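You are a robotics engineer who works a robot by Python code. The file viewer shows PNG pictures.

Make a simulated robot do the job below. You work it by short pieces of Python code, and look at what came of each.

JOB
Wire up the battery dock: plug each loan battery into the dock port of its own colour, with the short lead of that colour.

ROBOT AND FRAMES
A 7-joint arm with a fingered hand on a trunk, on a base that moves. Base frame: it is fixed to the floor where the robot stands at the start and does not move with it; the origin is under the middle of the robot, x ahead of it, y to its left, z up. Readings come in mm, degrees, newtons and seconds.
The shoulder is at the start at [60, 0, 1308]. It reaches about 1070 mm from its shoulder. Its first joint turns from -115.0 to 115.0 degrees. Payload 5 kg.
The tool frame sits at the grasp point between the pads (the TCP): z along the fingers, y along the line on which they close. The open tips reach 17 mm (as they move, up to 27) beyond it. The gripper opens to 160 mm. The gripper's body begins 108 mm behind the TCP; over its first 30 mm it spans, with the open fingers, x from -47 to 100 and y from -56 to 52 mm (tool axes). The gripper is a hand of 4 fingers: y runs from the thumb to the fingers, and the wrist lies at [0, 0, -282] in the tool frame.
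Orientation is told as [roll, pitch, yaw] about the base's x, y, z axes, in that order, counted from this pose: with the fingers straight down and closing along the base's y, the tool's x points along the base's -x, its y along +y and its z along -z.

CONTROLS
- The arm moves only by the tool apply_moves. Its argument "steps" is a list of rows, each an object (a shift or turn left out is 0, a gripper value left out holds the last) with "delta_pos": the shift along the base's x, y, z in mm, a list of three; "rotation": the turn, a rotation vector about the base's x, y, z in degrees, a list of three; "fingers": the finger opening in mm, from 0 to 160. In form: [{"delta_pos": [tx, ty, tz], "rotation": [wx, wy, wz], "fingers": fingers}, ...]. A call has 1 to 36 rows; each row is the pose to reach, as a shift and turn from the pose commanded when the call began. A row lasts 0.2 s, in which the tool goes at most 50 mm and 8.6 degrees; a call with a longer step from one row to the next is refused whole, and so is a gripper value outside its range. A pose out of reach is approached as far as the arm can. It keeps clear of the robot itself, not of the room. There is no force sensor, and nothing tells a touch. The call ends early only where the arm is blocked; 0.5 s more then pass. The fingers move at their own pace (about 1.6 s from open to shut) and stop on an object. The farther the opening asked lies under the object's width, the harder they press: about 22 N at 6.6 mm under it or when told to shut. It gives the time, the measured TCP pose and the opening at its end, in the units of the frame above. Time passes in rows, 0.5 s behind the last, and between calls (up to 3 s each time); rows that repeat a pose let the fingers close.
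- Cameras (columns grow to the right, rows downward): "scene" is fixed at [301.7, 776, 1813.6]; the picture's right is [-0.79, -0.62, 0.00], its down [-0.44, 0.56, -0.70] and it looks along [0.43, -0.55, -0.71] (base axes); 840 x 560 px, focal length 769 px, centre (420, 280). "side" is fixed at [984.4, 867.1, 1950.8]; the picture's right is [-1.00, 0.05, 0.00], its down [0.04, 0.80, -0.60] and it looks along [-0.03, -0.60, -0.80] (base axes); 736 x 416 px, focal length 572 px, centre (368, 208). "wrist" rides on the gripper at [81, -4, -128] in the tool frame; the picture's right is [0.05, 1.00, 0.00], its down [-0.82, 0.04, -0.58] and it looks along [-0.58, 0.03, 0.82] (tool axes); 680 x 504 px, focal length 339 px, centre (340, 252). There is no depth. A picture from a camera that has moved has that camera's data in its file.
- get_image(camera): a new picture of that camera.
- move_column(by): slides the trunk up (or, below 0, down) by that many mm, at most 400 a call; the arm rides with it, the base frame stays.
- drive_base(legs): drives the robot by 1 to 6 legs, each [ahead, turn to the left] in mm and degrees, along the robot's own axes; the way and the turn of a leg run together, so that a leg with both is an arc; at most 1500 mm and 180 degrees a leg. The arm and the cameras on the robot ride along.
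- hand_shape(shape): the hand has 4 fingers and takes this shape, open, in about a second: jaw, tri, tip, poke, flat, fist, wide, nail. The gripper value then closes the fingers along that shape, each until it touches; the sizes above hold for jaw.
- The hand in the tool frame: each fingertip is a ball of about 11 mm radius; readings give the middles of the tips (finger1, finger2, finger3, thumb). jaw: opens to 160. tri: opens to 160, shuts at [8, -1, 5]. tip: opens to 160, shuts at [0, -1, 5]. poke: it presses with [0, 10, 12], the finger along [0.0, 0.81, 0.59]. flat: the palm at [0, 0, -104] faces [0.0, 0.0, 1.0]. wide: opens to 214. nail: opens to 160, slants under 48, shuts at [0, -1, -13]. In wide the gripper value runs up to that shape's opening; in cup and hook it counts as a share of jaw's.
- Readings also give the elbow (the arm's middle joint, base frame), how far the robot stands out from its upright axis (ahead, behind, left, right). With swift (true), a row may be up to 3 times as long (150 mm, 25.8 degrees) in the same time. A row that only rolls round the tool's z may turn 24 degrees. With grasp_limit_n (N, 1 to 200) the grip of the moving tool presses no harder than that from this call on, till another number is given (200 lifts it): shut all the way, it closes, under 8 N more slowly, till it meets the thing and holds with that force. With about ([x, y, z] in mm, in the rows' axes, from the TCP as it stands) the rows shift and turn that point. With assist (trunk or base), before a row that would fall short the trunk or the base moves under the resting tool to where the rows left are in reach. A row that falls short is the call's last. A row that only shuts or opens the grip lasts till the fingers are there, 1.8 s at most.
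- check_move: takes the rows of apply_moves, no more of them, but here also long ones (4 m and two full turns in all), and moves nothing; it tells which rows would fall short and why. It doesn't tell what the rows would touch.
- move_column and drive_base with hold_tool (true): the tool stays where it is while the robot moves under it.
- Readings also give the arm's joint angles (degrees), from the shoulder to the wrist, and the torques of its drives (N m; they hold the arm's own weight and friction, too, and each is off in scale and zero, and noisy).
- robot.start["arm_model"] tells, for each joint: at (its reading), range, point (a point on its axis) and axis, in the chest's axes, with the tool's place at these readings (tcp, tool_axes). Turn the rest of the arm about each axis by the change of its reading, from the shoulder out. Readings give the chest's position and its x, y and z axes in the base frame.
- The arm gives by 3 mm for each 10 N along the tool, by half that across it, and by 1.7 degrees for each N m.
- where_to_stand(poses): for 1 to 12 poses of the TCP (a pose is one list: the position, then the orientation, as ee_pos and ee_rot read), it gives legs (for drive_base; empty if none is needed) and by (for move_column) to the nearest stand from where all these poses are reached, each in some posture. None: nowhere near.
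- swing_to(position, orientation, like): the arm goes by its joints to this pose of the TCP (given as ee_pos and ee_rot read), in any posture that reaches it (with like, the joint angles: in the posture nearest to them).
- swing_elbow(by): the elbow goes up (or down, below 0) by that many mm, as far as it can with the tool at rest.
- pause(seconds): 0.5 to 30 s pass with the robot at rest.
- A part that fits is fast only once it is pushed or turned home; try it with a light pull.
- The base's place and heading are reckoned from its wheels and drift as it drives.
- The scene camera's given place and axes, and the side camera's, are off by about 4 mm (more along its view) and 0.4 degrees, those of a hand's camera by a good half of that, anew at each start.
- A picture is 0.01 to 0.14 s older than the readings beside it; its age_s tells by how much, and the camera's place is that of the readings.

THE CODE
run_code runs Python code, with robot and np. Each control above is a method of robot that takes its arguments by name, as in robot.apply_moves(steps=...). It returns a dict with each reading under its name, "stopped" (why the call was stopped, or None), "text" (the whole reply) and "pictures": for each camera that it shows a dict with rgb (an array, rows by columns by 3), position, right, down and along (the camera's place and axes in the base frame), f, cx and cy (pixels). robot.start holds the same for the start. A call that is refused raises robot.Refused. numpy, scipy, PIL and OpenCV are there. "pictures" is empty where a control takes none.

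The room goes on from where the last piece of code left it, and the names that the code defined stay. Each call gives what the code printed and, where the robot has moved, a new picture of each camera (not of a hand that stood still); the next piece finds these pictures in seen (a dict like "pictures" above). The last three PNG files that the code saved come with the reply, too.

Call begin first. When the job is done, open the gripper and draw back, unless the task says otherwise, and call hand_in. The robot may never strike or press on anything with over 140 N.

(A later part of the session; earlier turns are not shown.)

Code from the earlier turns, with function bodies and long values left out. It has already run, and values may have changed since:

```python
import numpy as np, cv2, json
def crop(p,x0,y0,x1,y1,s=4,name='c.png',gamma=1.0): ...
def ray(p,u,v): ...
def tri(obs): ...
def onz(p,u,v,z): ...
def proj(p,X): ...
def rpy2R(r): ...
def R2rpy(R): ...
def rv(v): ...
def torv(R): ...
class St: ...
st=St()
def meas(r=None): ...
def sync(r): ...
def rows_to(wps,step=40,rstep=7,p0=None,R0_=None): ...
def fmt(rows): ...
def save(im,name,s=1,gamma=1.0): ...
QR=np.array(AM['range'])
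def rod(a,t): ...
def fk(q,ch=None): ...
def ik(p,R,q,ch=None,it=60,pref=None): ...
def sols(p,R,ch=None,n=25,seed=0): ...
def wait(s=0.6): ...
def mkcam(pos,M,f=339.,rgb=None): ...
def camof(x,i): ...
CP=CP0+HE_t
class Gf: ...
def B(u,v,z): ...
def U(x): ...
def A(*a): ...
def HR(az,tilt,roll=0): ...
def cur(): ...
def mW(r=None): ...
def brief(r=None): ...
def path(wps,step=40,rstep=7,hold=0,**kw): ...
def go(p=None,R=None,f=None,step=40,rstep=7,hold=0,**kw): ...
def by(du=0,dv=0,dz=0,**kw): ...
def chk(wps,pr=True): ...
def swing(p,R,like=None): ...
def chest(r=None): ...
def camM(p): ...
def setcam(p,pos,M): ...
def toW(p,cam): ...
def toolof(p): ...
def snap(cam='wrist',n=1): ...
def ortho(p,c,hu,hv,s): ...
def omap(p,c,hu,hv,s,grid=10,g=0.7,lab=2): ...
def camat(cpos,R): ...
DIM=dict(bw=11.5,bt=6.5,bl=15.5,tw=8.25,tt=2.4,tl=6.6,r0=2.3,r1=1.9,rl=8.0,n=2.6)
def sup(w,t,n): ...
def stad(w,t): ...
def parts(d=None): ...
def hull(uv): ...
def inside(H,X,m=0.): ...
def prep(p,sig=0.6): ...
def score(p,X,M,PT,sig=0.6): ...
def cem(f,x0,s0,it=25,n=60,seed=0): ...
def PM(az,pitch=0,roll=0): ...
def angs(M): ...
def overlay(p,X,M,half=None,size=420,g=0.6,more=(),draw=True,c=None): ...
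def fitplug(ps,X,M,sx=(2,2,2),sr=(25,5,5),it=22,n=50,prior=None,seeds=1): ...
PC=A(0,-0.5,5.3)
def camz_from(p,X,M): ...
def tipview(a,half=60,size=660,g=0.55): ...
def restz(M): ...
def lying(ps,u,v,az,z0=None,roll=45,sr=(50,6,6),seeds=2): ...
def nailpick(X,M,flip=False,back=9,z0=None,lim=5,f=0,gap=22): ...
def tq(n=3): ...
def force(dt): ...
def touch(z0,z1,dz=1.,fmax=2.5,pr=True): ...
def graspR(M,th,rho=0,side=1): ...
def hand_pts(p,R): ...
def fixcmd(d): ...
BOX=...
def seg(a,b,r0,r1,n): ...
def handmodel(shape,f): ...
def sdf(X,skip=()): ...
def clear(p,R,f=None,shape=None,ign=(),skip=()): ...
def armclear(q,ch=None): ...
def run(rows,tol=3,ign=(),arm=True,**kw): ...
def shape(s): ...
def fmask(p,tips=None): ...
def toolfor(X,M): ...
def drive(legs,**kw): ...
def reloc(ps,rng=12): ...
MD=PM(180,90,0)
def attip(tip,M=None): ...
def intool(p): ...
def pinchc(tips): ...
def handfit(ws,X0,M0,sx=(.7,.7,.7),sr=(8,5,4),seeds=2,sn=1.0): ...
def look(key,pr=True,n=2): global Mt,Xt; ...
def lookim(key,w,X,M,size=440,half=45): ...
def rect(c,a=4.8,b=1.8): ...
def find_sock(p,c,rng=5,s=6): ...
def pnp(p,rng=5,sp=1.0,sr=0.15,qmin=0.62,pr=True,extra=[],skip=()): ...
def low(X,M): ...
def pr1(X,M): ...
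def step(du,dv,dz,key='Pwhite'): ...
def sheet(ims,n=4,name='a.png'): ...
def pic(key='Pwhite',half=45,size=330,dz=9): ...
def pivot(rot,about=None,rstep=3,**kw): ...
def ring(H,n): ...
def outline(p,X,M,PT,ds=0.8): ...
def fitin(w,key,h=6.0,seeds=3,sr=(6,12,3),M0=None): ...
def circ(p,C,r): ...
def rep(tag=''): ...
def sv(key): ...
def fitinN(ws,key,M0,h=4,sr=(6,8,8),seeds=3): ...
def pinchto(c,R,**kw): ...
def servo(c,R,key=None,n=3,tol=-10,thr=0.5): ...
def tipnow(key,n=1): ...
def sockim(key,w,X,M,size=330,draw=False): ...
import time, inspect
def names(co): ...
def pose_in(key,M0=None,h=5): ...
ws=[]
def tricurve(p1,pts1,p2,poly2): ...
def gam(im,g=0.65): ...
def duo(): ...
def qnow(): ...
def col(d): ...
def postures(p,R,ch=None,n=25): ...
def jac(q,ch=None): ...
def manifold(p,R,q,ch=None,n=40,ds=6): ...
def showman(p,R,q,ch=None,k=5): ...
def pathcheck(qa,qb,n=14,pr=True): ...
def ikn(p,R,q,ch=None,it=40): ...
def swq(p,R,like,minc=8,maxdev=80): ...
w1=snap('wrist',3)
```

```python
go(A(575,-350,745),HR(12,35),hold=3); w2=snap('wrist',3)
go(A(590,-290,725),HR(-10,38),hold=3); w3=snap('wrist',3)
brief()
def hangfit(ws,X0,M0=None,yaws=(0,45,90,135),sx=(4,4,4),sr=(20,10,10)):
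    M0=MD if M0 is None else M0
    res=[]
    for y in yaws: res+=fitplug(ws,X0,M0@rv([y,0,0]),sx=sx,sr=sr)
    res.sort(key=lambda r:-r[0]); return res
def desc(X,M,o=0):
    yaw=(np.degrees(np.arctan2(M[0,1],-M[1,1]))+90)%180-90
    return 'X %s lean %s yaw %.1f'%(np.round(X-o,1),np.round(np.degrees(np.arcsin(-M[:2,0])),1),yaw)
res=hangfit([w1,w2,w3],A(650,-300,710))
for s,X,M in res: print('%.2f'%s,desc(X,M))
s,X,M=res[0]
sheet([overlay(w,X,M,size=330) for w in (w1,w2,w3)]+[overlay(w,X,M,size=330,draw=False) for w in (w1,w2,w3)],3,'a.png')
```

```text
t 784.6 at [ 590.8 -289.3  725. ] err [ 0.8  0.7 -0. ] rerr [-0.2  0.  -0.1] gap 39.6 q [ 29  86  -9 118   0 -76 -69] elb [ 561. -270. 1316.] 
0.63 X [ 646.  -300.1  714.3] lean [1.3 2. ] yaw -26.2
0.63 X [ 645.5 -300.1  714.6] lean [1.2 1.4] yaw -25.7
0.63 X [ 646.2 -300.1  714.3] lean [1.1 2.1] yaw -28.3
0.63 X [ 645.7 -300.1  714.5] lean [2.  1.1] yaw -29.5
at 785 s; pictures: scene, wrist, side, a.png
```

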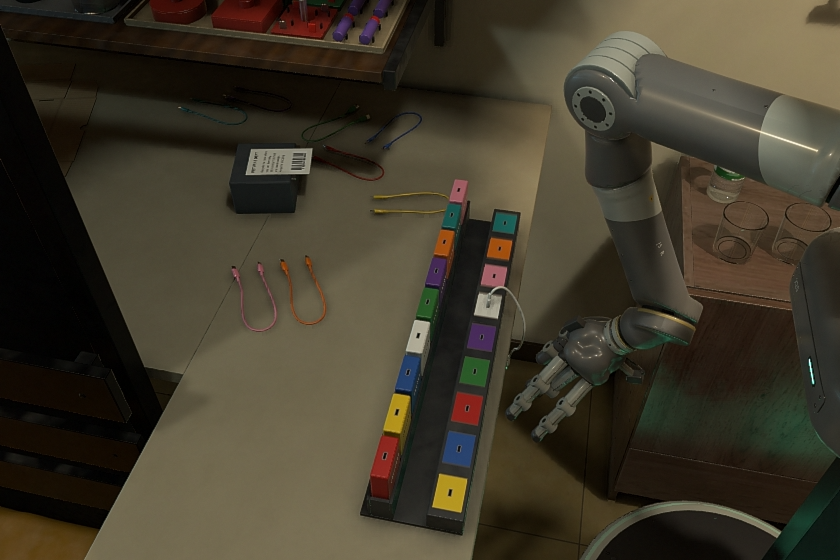

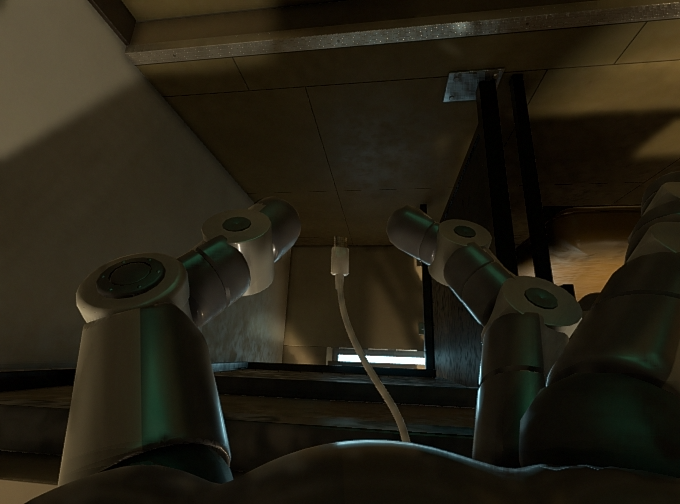

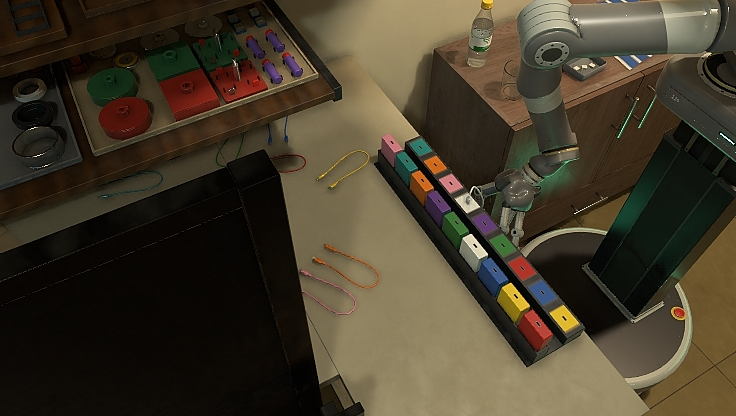

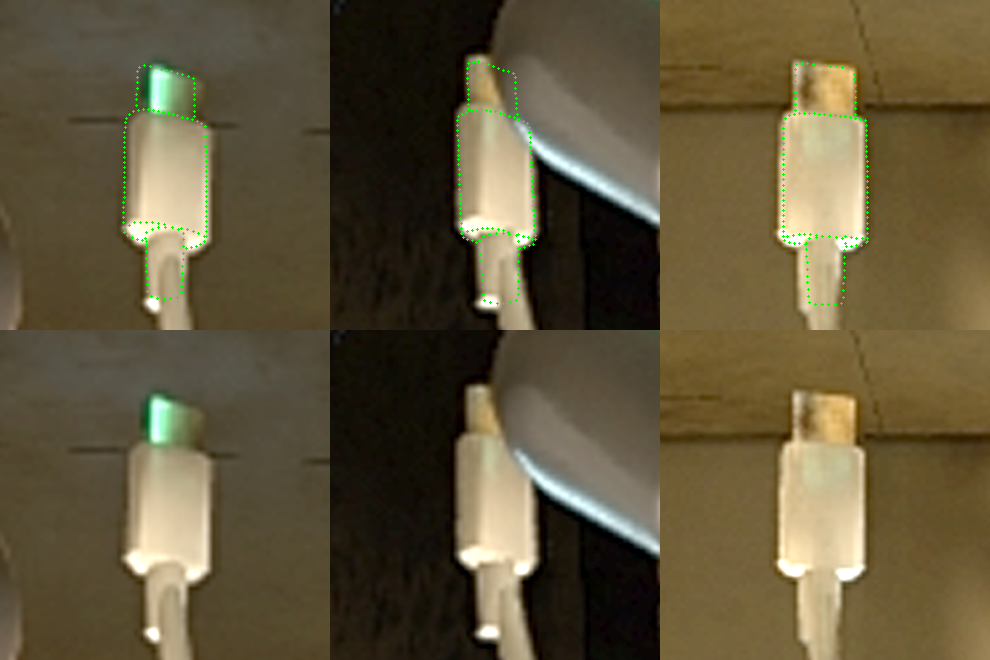

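```python
def uz(p,x,y):
    o,d=ray(p,x,y) if isinstance(ray(p,x,y),tuple) else (p['position'],ray(p,x,y)); return np.array(o),np.array(d)
for y in (345,387,437):
    o,d=uz(w1,300,y); k=(646-o[0])/d[0]; print(y,np.round(o),np.round(o+k*d,1),'slope',d[2]/d[0])
for nm,w in (('w2',w2),('w3',w3)): print(nm,w['position'])
sheet([gam(w['rgb'][280:504,200:500],0.45) for w in (w1,w2,w3)],3,'a.png')
```

```text
345 [ 420. -296.  840.] [ 646.  -312.5  822.2] slope -0.07686371015195088
387 [ 420. -296.  840.] [ 646.  -310.9  847.2] slope 0.033957001282569954
437 [ 420. -296.  840.] [ 646.  -309.   874.6] slope 0.15512674497610263
w2 [ 440.05 -383.22  804.46]
w3 [ 447.56 -270.96  777.16]
at 785 s; pictures: a.png
```

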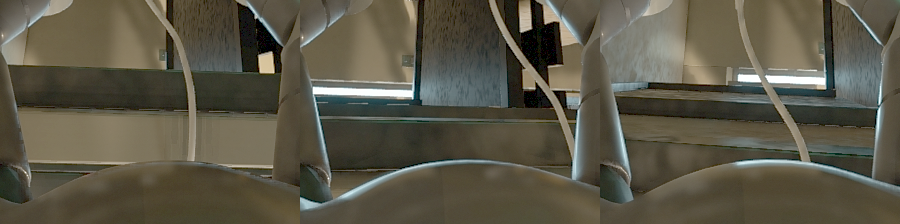

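```python
o1,d1=uz(w1,300,345); o2,d2=uz(w2,300,400)
k=np.linalg.solve(np.array([[d1[0],-d2[0]],[d1[2],-d2[2]]]),(o2-o1)[[0,2]]); print(o1+k[0]*d1)
BOX['table']=(646,1125,-895,290,846,878.4); BOX['apron']=(668,730,-895,280,815,850)
s,X,M=res[0]
cg=X-M[:,0]*13
for az in (-27,-20,-10):
    for tl in (25,30,35,40):
        Rg=HR(az,tl); print(az,tl,clear(cg-Rg@PC,Rg,30),clear(cg-Rg@PC,Rg,0))
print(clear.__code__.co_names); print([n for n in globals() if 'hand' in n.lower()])
```

```text
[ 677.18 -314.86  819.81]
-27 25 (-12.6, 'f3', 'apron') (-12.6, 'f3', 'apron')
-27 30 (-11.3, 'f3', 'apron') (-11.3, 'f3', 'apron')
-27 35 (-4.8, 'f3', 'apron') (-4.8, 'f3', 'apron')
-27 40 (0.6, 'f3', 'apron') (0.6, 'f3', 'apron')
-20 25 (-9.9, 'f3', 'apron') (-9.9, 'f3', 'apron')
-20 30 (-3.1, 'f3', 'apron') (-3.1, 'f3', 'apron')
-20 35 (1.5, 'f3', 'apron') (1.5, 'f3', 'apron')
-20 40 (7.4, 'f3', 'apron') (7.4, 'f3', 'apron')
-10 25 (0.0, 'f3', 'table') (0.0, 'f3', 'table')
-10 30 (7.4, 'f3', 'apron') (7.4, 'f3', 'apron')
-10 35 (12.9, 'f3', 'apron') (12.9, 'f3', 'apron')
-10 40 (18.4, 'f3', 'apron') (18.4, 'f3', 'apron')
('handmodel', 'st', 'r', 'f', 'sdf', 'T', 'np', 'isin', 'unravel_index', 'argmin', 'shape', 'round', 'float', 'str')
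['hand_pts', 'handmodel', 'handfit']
at 785 s; pictures: none, as the robot has not moved
```

```python
BOX['apron']=(674,730,-895,280,818,850)
Rg=HR(-15,33); dirh=A(np.cos(np.radians(-15)),np.sin(np.radians(-15)),0)
ims=[]
pinchto(cg-30*dirh,Rg,f=32,hold=3); wA=snap('wrist',2); ims.append(overlay(wA,X,M,size=400))
pinchto(cg-12*dirh,Rg,hold=3,step=10); wB=snap('wrist',2); ims.append(overlay(wB,X,M,size=400))
brief()
sheet(ims,3,'a.png')
```

```text
t 787.0 at [ 633.1 -295.8  732.1] err [ 1.  -0.5  0.3] rerr [-0.2  0.2  0.1] gap 32.6 q [ 23  81  -8 116   1 -60 -68] elb [ 578. -238. 1352.]
at 787 s; pictures: scene, wrist, side, a.png
```

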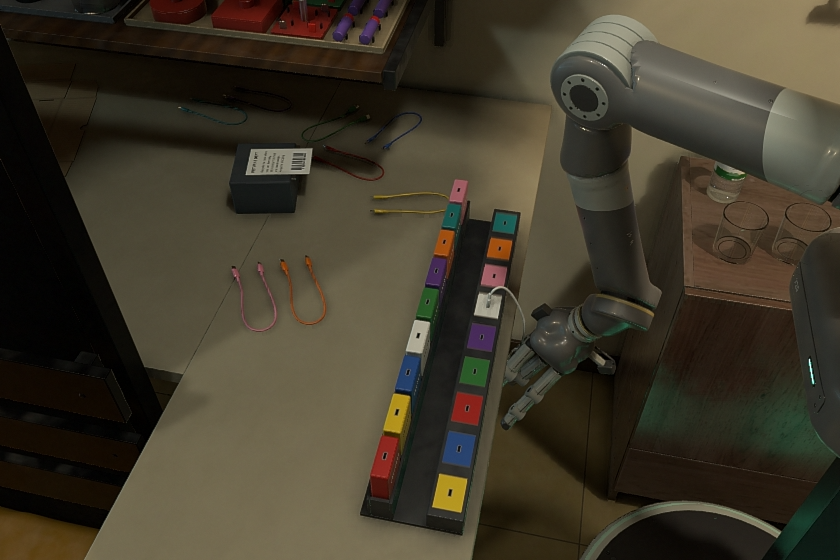

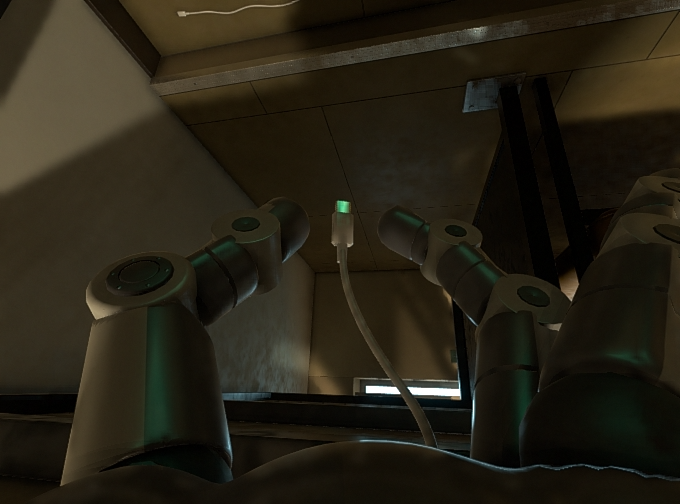

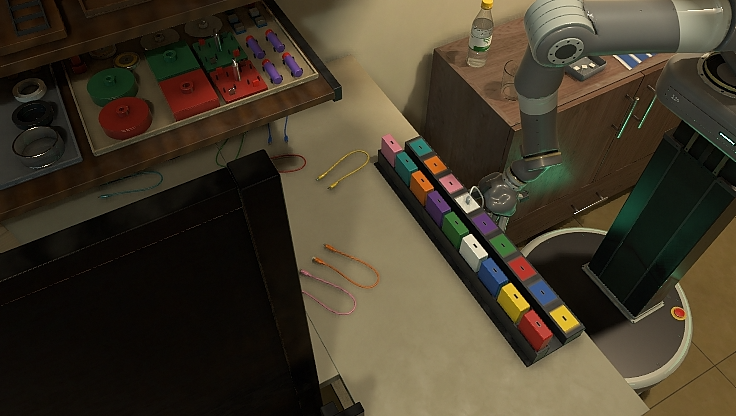

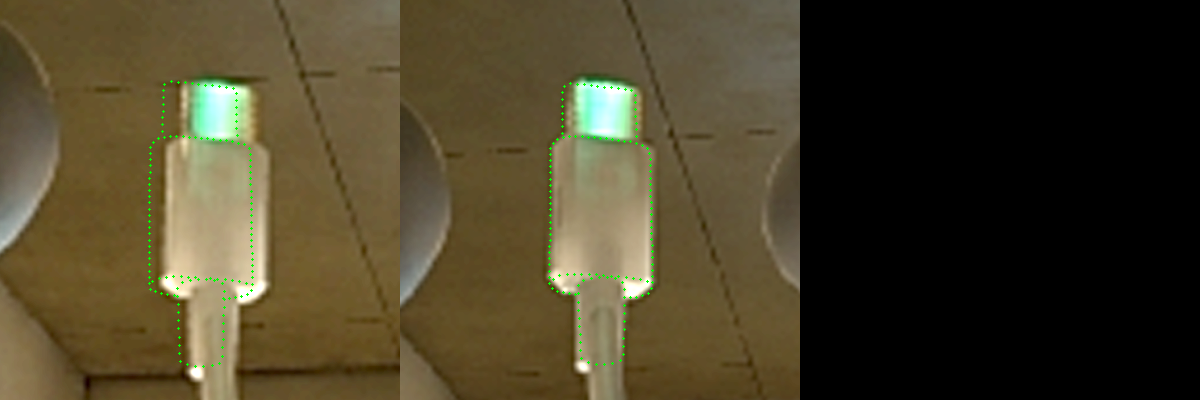

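```python
ims=[]
pinchto(cg,Rg,hold=3,step=10); wC=snap('wrist',2); ims.append(overlay(wC,X,M,size=400))
go(f=18,hold=2); wD=snap('wrist',2); ims.append(overlay(wD,X,M,size=400))
go(f=0,hold=6,grasp_limit_n=200); wE=snap('wrist',3); ims.append(overlay(wE,X,M,size=400))
brief(); print(st.r['fingertips'])
tp,tR=toolof(wE); X0=tR.T@(X-tp); M0=tR.T@M; print(X0,M0)
fits,pc=handfit([wE],X0,M0)
for s,Xa,Ma in fits: print('%.2f'%s,np.round(Xa,2),np.round(torv(M0.T@Ma),1))
print(pc)
s,Xa,Ma=fits[0]
ims.append(overlay(intool(wE),Xa,Ma,size=400))
sheet(ims,2,'a.png')
```

```text
t 792.6 at [ 643.2 -298.7  731.6] err [-0.4 -0.3 -0.2] rerr [-0.2  0.2  0.1] gap 0.2 q [ 23  81  -8 115   0 -58 -68] elb [ 582. -234. 1353.] 
[[30.3, 108.2, -1.1], [0.4, 6.8, 6.0], [-30.7, 104.7, -0.3], [0.5, -9.5, 5.3]]
[ 6.3  -2.33 15.34] [[ 0.55  0.15  0.82]
 [-0.03 -0.98  0.2 ]
 [ 0.83 -0.14 -0.54]]
0.33 [ 1.61 -1.6   9.06] [-16.9  11.9 -10. ]
0.29 [ 5.67 -1.25 12.05] [13.2 -8.3 -6.9]
[ 0.22 -0.82  5.24]
at 794 s; pictures: scene, wrist, side, a.png
```

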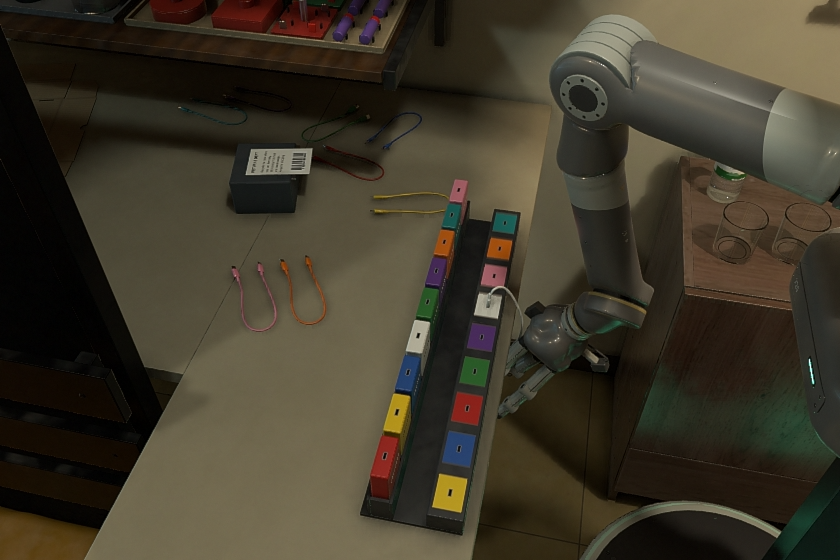

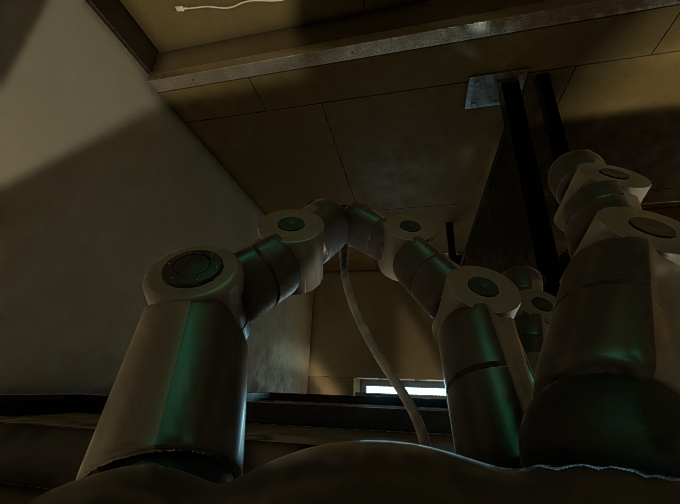

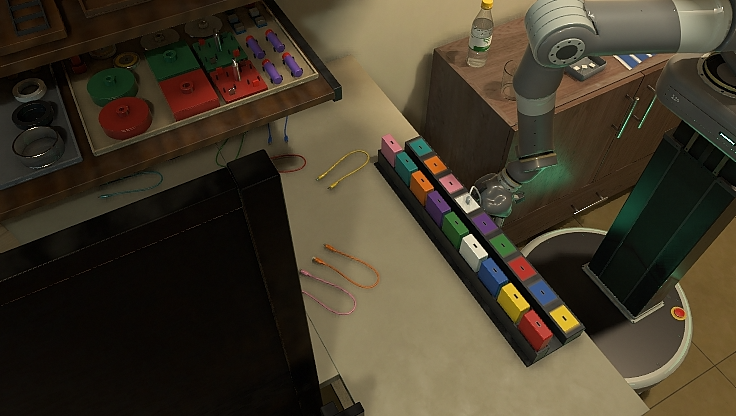

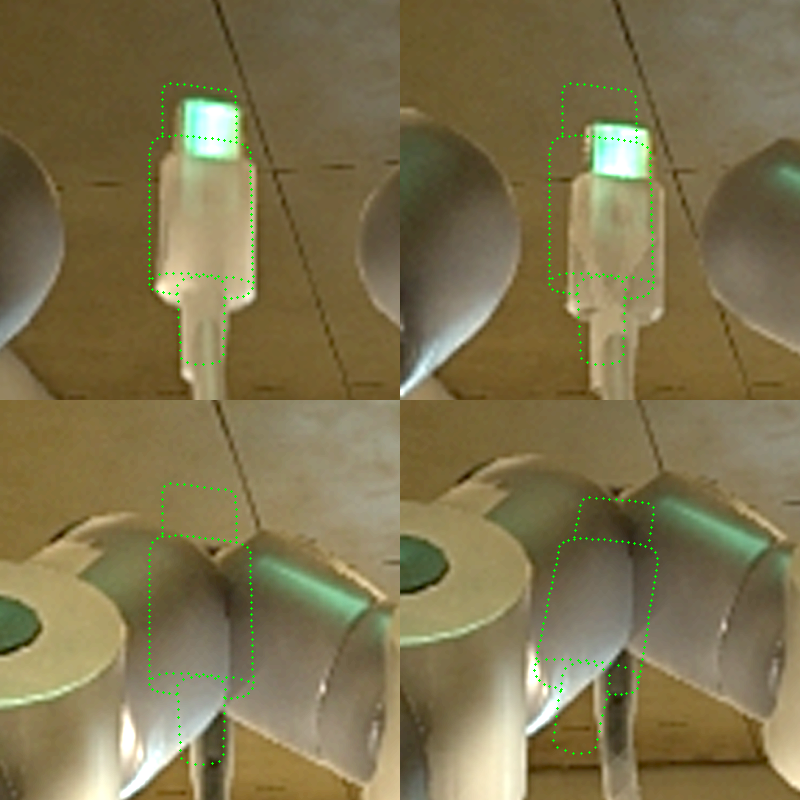

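```python
go(f=32,hold=2)
Rg=HR(-15,41)
pinchto(cg-25*dirh,Rg,step=10,hold=8); wA=snap('wrist',2)
pinchto(cg-25*dirh+A(0,0,-18),HR(-15,46),hold=3); wB=snap('wrist',2)
pinchto(cg-25*dirh+A(-5,-14,0),HR(-3,41),hold=3); wC=snap('wrist',2)
res=hangfit([wA,wB,wC],X,M0=M,yaws=(0,30),sx=(3,3,2),sr=(15,5,5))
for s,Xa,Ma in res: print('%.2f'%s,desc(Xa,Ma))
s,X,M=res[0]
sheet([overlay(w,X,M,size=400) for w in (wA,wB,wC)],3,'a.png')
```

```text
0.56 X [ 658.  -298.9  710.4] lean [-4.2  2.2] yaw -17.6
0.56 X [ 657.6 -298.8  710.5] lean [-3.  2.] yaw -13.1
at 800 s; pictures: scene, wrist, side, a.png
```

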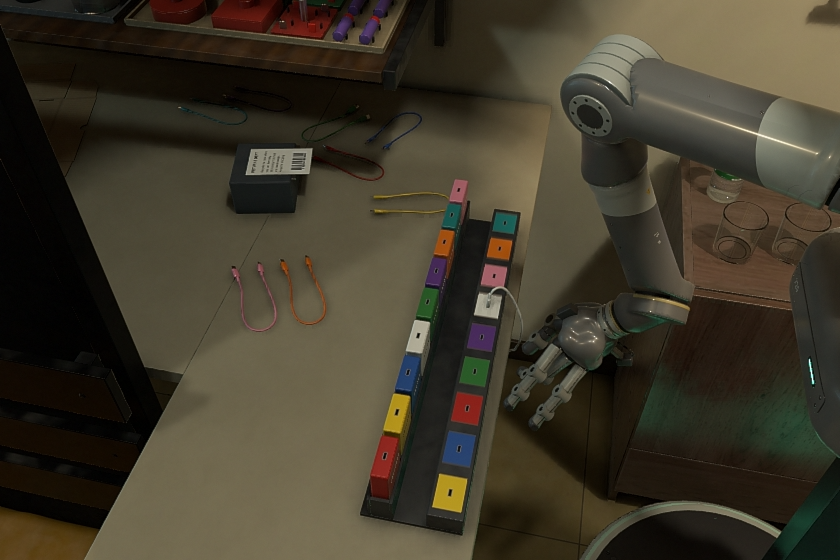

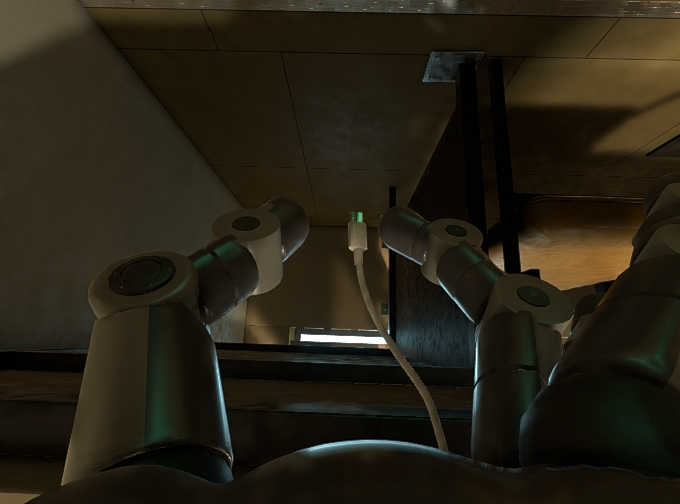

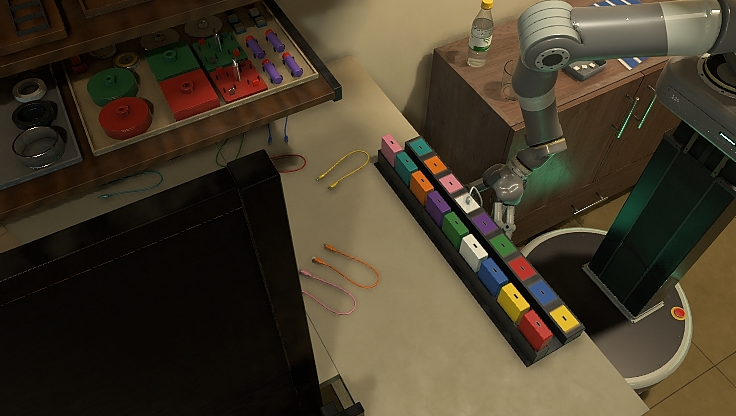

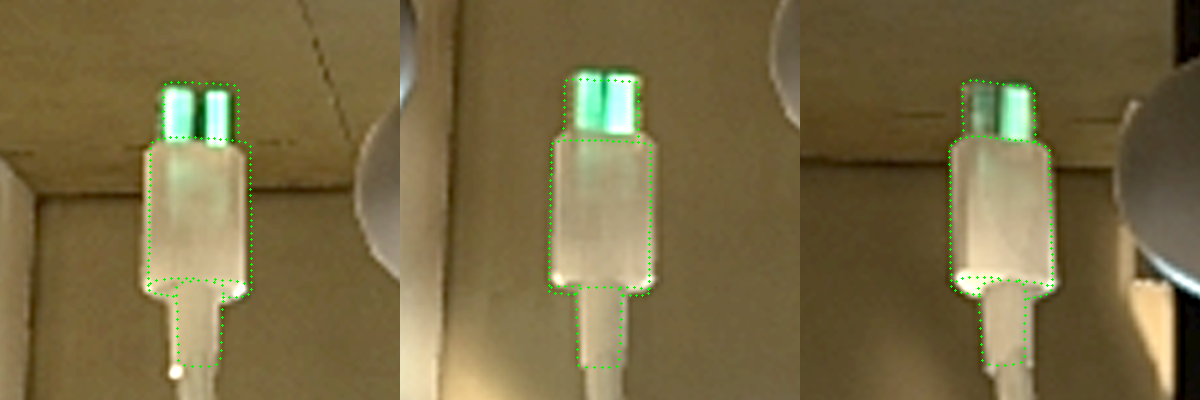

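```python
def relfit(X,M,sx=(3,1.5,1.5),sr=(6,2,2),seeds=2,n=2):
    w=snap('wrist',n); fmask(w)
    res=fitplug([w],X,M,sx=sx,sr=sr,seeds=seeds); res.sort(key=lambda r:-r[0])
    s,Xa,Ma=res[0]; tp,tR=toolof(w)
    return w,Xa,Ma,tp,tR,[r[1] for r in res],s
def approach(X,M,Rg,back=13,offs=(14,0,0),d=None,fo=30):
    global ims
    if d is None: d=Rg[:,2]-M[:,0]*(Rg[:,2]@M[:,0]); d=d/np.linalg.norm(d)
    pinchto(X-M[:,0]*back-d*(offs[0]+12),Rg,f=fo)
    tgt=X-M[:,0]*back-d*offs[0]
    for i,o in enumerate(offs):
        pinchto(tgt,Rg,hold=3,step=10)
        w,X,M,tp,tR,alts,s=relfit(X,M)
        e=X-M[:,0]*back-(tp+tR@PC)
        print('o',o,'s %.2f'%s,desc(X,M),'err(d,y,ax)',np.round([e@d,e@Rg[:,1],e@M[:,0]],1),'alts',np.round([(a-X)@d for a in alts],1))
        ims.append(overlay(w,X,M,size=400))
        if i+1<len(offs): tgt=tgt+e-d*offs[i+1]
    return X,M,w,e
ims=[]
Rg=HR(-8,41)
M=rv([0,0,-15])@MD
X,M,w,e=approach(X,M,Rg)
sheet(ims,3,'a.png'); brief()
```

```text
o 14 s 0.64 X [ 657.7 -298.   710.9] lean [6.6 1.1] yaw -31.9 err(d,y,ax) [14.8 -0.3 -0.7] alts [0.  0.6]
o 0 s 0.62 X [ 658.9 -299.2  710.2] lean [6.6 1.2] yaw -24.8 err(d,y,ax) [3.1 0.4 0.4] alts [ 0.  -1.6]
o 0 s 0.61 X [ 661.2 -298.7  710.4] lean [4.1 1.9] yaw -27.7 err(d,y,ax) [ 0.4 -0.6 -0.3] alts [ 0.  -1.1]
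t 804.2 at [ 659.  -297.8  726.1] err [0.4 0.5 0.4] rerr [-0.  -0.1  0.1] gap 29.7 q [ 24  86 -10 112  -2 -72 -65] elb [ 577. -242. 1320.]
at 804 s; pictures: scene, wrist, side, a.png
```

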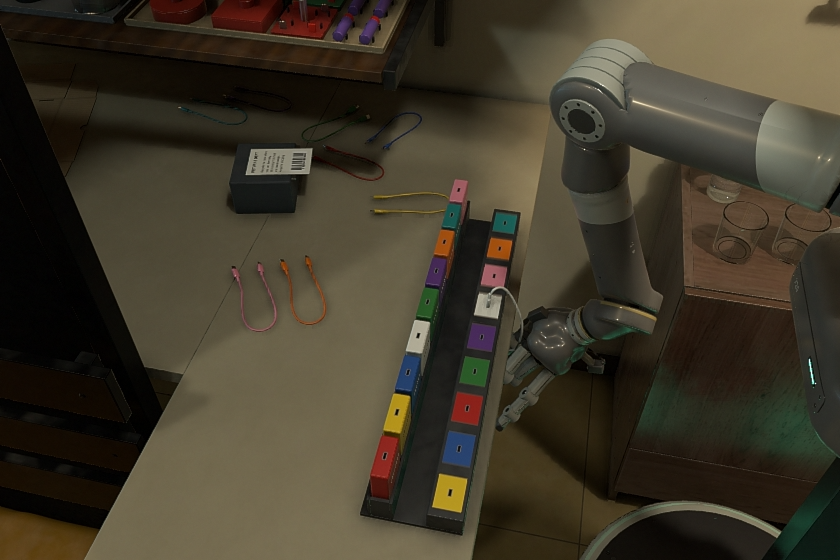

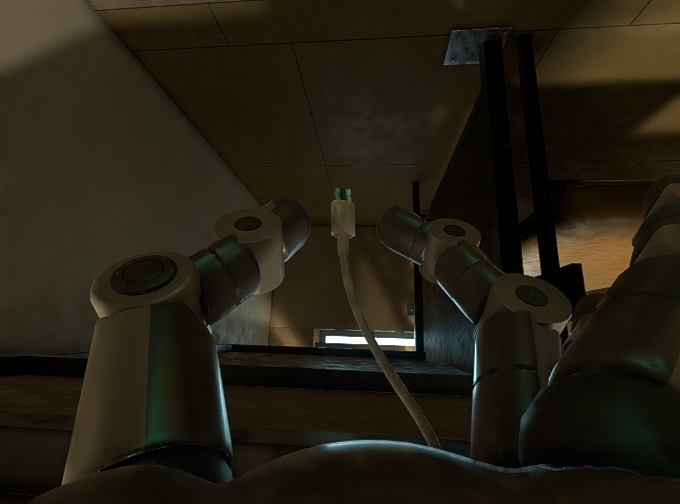

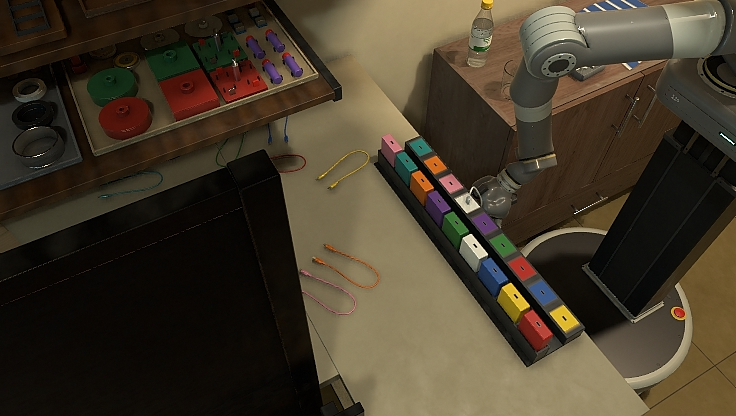

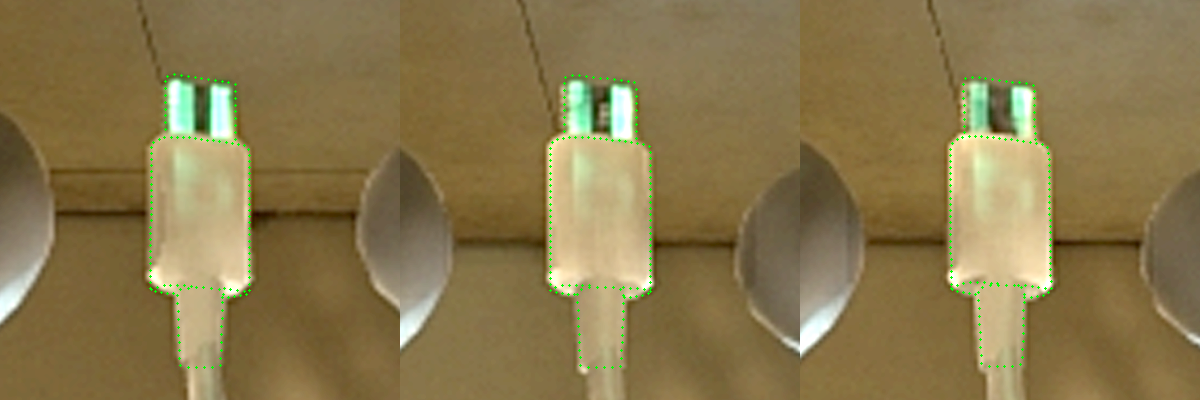

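```python
ims=[]
go(f=18,hold=2); wD=snap('wrist',2); ims.append(overlay(wD,X,M,size=400))
go(f=0,hold=6,grasp_limit_n=200); wE=snap('wrist',3); ims.append(overlay(wE,X,M,size=400,draw=False))
brief(); print(st.r['fingertips'])
tp,tR=toolof(wE); X0=tR.T@(X-tp); M0=tR.T@M; print(X0,M0)
fits,pc=handfit([wE],X0,M0)
for s,Xa,Ma in fits: print('%.2f'%s,np.round(Xa,2),np.round(torv(M0.T@Ma),1))
print(pc)
s,Xa,Ma=fits[0]
ims.append(overlay(intool(wE),Xa,Ma,size=400))
sheet(ims,3,'a.png')
```

```text
t 807.9 at [ 659.  -297.8  726.1] err [0.4 0.5 0.4] rerr [-0.  -0.1  0.1] gap 0.0 q [ 24  86 -10 112  -2 -72 -65] elb [ 577. -242. 1320.] 
[[30.8, 110.6, -4.3], [0.2, 8.5, 7.1], [-30.9, 110.1, -3.3], [0.3, -9.4, 4.6]]
[ 8.67 -1.54 14.62] [[ 0.71  0.22  0.68]
 [-0.04 -0.94  0.34]
 [ 0.71 -0.27 -0.65]]
0.30 [10.68 -1.48 11.6 ] [-15.6 -15.   -1.7]
0.30 [11.1  -2.3  11.15] [-15.5 -17.5  -7.4]
[ 0.12 -0.34  5.38]
at 809 s; pictures: scene, wrist, side, a.png
```

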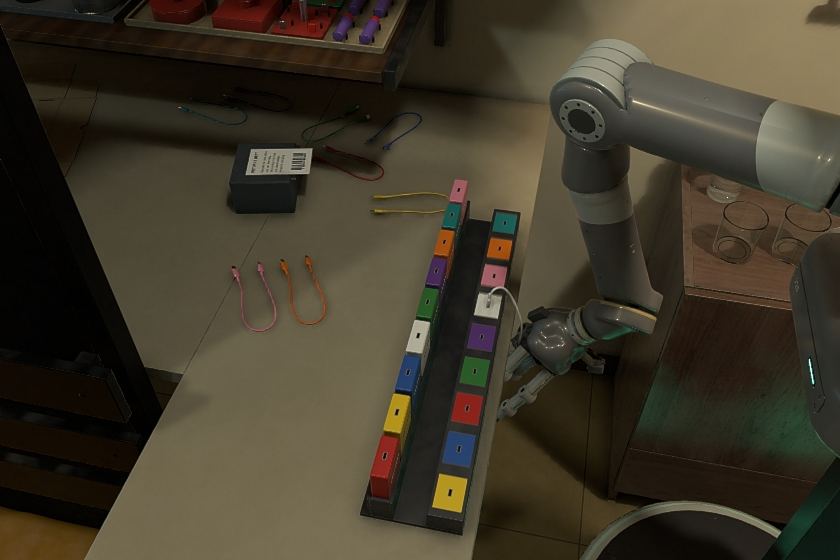

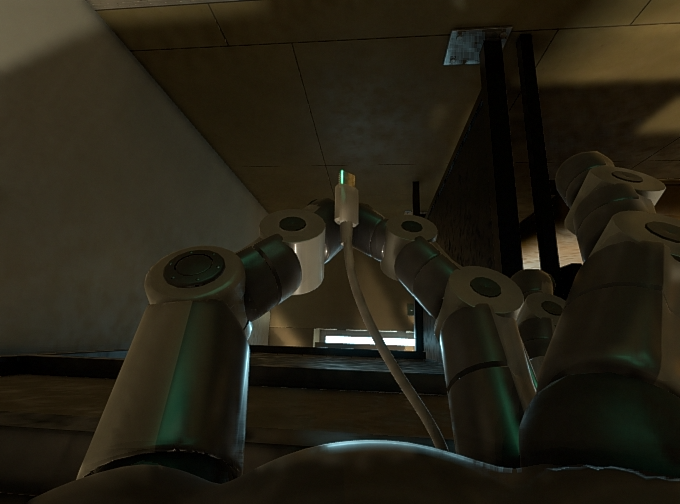

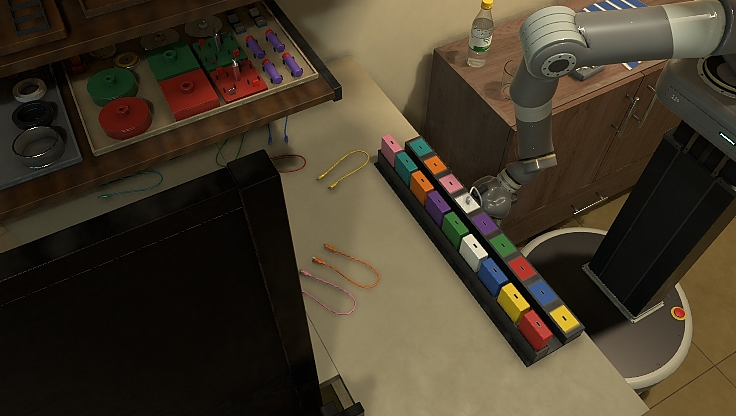

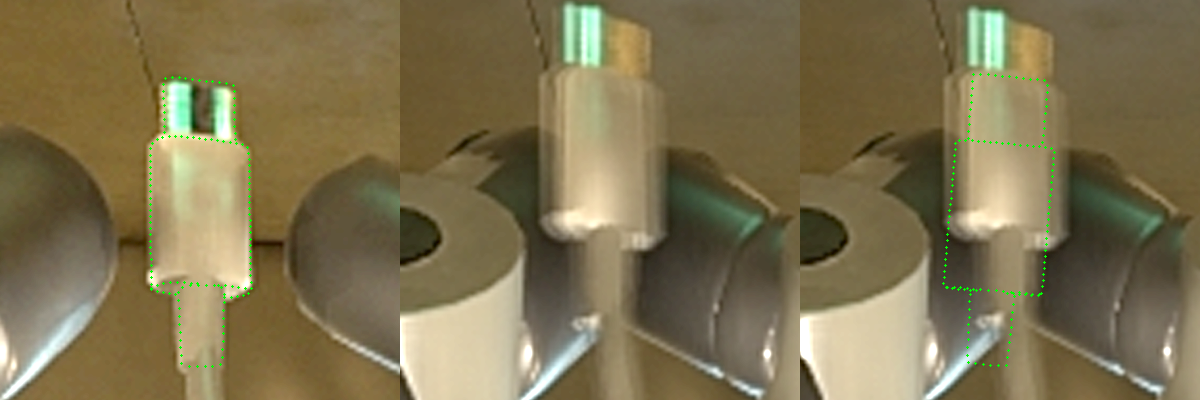

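```python
wait(2)
ims=[]
d=A(np.cos(np.radians(-8)),np.sin(np.radians(-8)),0)
w=snap('wrist',2)
res=hangfit([w],X-13*d,M0=rv([0,0,-15])@MD,yaws=(0,30,-30),sx=(4,2,2),sr=(15,4,4))
tp,tR=toolof(w)
for s,Xa,Ma in res:
    e=Xa-Ma[:,0]*13-(tp+tR@PC); print('%.2f'%s,desc(Xa,Ma),np.round([e@d,e@tR[:,1],e[2]],1))
s,Xa,Ma=res[0]
ims+=[overlay(w,Xa,Ma,size=500),overlay(w,Xa,Ma,size=500,draw=False)]
sheet(ims,3,'a.png')
print(DIM, CP)
```

```text
0.65 X [ 649.7 -295.3  708.1] lean [-0.4 -0.3] yaw -45.8 [-12.3   0.6  -2. ]
0.65 X [ 649.9 -295.3  708. ] lean [ 0.2 -0.6] yaw -46.3 [-12.    0.6  -2.1]
0.54 X [ 661.2 -296.4  703.1] lean [ 7.7 -1. ] yaw 17.9 [ 1.   1.2 -7.1]
{'bw': 10.9, 'bt': 5.8, 'bl': 16.0, 'tw': 8.25, 'tt': 2.4, 'tl': 7.3, 'r0': 2.5, 'r1': 2.2, 'rl': 8.0, 'n': 3.1} [  80.96   -6.43 -128.03]
at 811 s; pictures: scene, wrist, side, a.png
```

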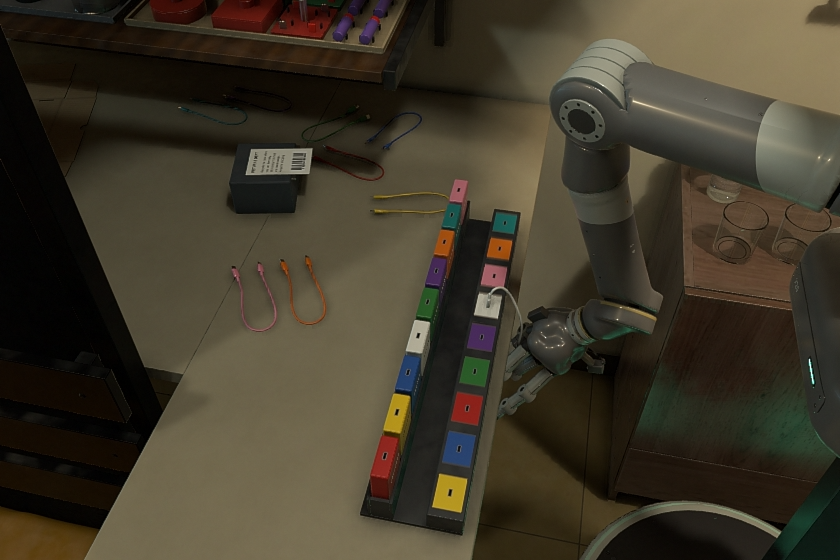

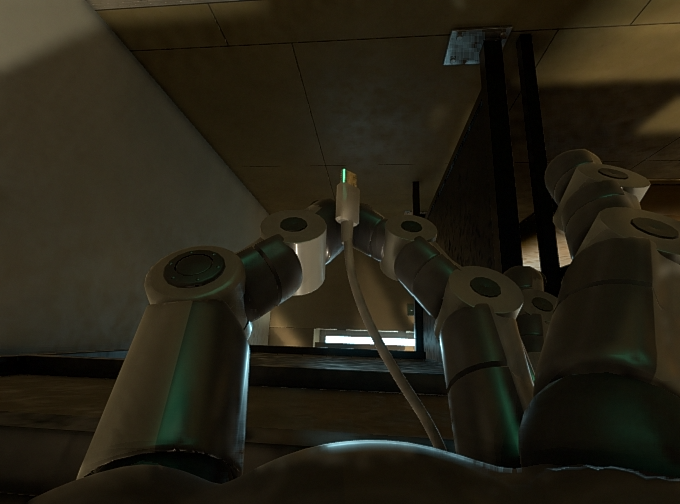

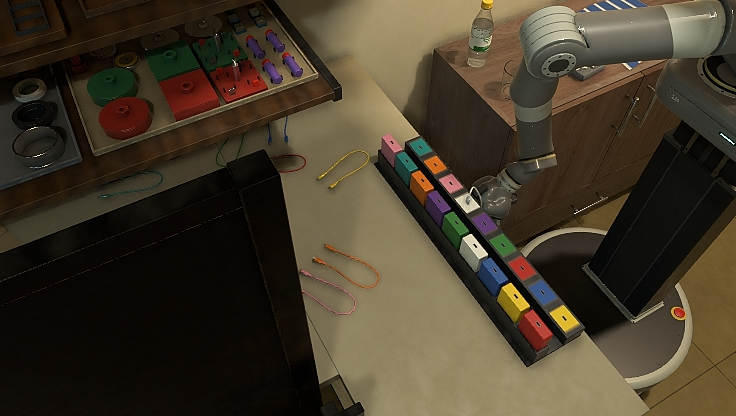

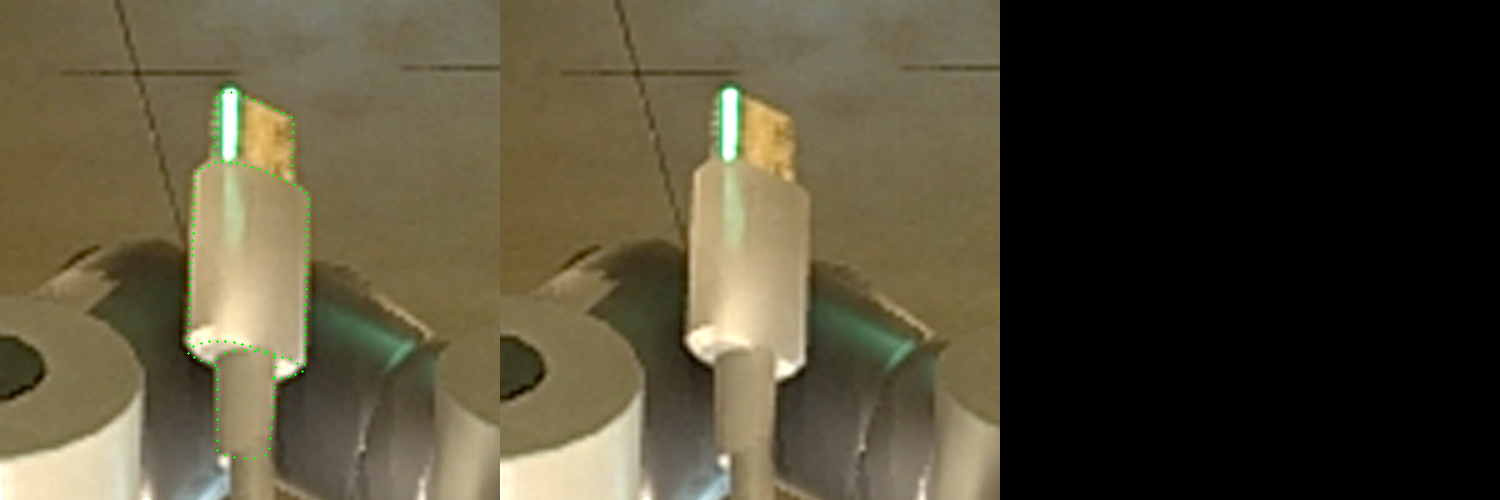

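```python
def vfit(ws,X0,yaws=(-60,-30,0,30,60,90),sx=(4,2,2)):
    res=[]
    for y in yaws: res+=fitplug(ws,X0,rv([0,0,y])@MD,sx=sx,sr=(12,0.01,0.01))
    res.sort(key=lambda r:-r[0]); return res
go(f=34,hold=2); pinchto(cur()[0]+cur()[1]@PC-18*d,Rg,step=8); wait(3)
ims=[]
w=snap('wrist',2)
res=vfit([w],Xa+3*d)
for s,X,M in res: print('%.2f'%s,desc(X,M))
s,X,M=res[0]
ims+=[overlay(w,X,M,size=400),overlay(w,X,M,size=400,draw=False)]
wait(2); w=snap('wrist',2); ims+=[overlay(w,X,M,size=400)]
sheet(ims,3,'a.png')
```

```text
0.61 X [ 654.5 -294.6  709.2] lean [0. 0.] yaw -26.7
0.60 X [ 658.1 -295.   707.7] lean [-0.1  0. ] yaw -24.3
0.60 X [ 658.  -295.   707.7] lean [-0.  0.] yaw -24.9
0.60 X [ 657.8 -294.9  707.8] lean [-0. -0.] yaw -24.7
0.60 X [ 657.9 -294.9  707.7] lean [-0. -0.] yaw -24.9
0.60 X [ 658.1 -295.   707.7] lean [ 0. -0.] yaw -24.8
at 818 s; pictures: scene, wrist, side, a.png
```

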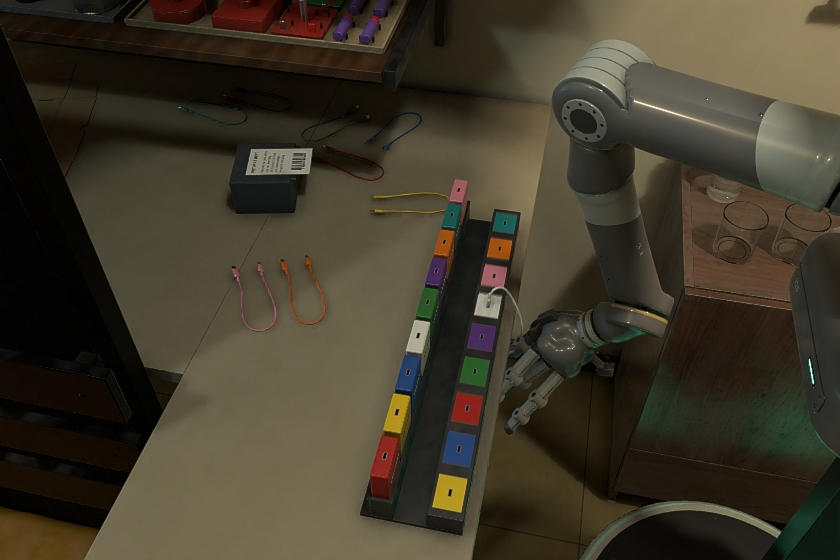

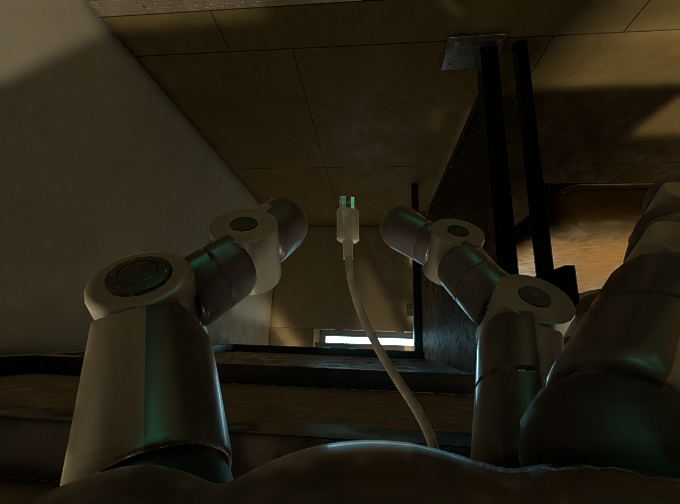

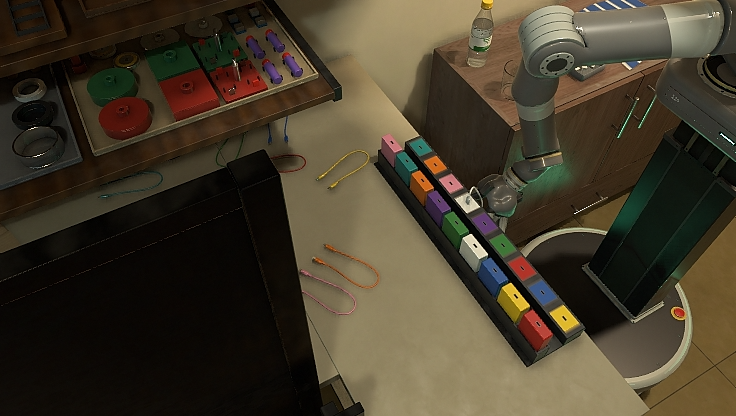

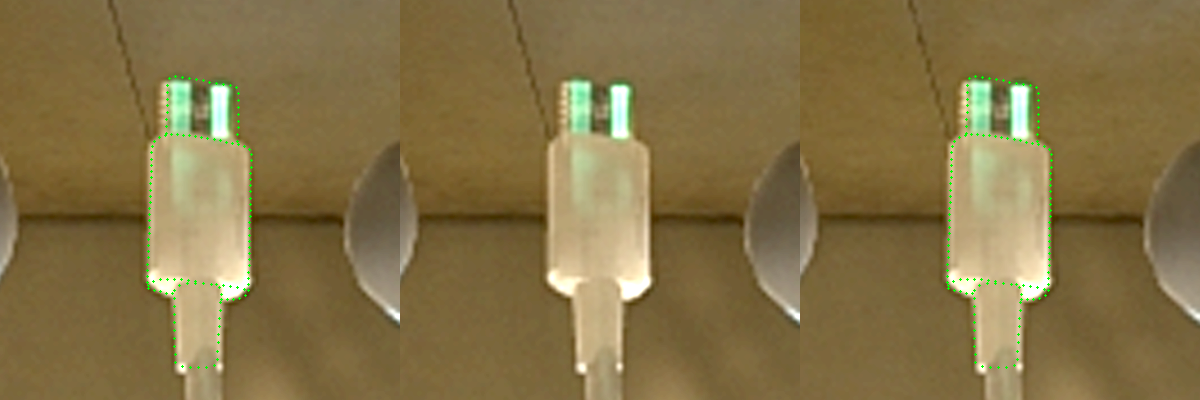

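```python
def viewpose(X,R,dist=190,ang=46):
    # tool position so that X lies 'dist' from the camera, in the free upper part of the picture
    a=np.radians(ang); a0=np.arctan2(-CP[0],-CP[2]+5)   # direction of the pinch
    a=a0+np.radians(14)
    dv=A(np.sin(a),0.02,np.cos(a))
    return X-R@(CP+dist*dv)
def shifted(w,X,uv):
    w2=dict(w); u0=np.array(proj(w,X)).ravel()[:2]; w2['cx']=w['cx']+uv[0]-u0[0]; w2['cy']=w['cy']+uv[1]-u0[1]; return w2
def locate(ws,X0,M0,yaws=(0,60,120),sx=(4,4,4),sr=(20,6,6),pr=True):
    res=hangfit(ws,X0,M0,yaws=yaws,sx=sx,sr=sr); s,X,M=res[0]
    for it in range(2):
        obs=[]
        for w in ws:
            r_=max(fitplug([w],X,M,sx=(1.2,1.2,1.2),sr=(2,0.7,0.7),seeds=1,it=14),key=lambda r:r[0])
            uv=np.array(proj(w,r_[1]-8*r_[2][:,0])).ravel()[:2]; obs.append((w,uv[0],uv[1]))
        C,rs=tri(obs)
        w2=[shifted(w,C,(u_,v_)) for w,u_,v_ in obs]
        r2=hangfit(w2,C+8*M[:,0],M,yaws=(0,0) if it else (0,25,-25),sx=(0.3,0.3,0.3),sr=(10,3,3))
        s,X,M=r2[0]
    if pr: print('locate s %.2f'%s,desc(X,M),'ray res',rs,'alt yaw',[desc(a,b).split('yaw')[1] for _,a,b in r2])
    return X,M,w2
def takeviews(X,specs,f=None):
    ws=[]
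    for az,tl,dist in specs:
        R_=HR(az,tl); go(viewpose(X,R_,dist),R_,f=f,hold=3); ws.append(snap('wrist',2))
    return ws
Xc=X+A(0,0,8)
for sp in [(-45,41,210),(-10,41,185),(30,41,190)]:
    R_=HR(*sp[:2]); p_=viewpose(Xc,R_,sp[2]); print(np.round(p_),clear(p_,R_,34))
by(-25,0,0)
t_=time.time()
ws=takeviews(Xc,[(30,41,195),(-10,41,190),(-42,41,215)])
X,M,w2=locate(ws,X,rv([0,0,-12])@MD,yaws=(0,30))
print(time.time()-t_)
sheet([overlay(w,X,M,size=400) for w in w2]+[overlay(w,X,M,size=400,draw=False) for w in w2],3,'a.png')
```

```text
[ 632. -269.  784.] (-28.8, 'f3', 'table')
[ 643. -290.  771.] (-1.4, 'f3', 'table')
[ 639. -301.  774.] (12.8, 'th', 'table')
Traceback (most recent call last):
  File "code121", line 32, in <module>
    ws=takeviews(Xc,[(30,41,195),(-10,41,190),(-42,41,215)])
  File "code121", line 25, in takeviews
    R_=HR(az,tl); go(viewpose(X,R_,dist),R_,f=f,hold=3); ws.append(snap('wrist',2))
                  ~~^^^^^^^^^^^^^^^^^^^^^^^^^^^^^^^^^^^
RuntimeError: would touch (-1.2, 'f3', 'table') at row 5 [ 639. -289.  774.]
at 821 s; pictures: scene, wrist, side
```

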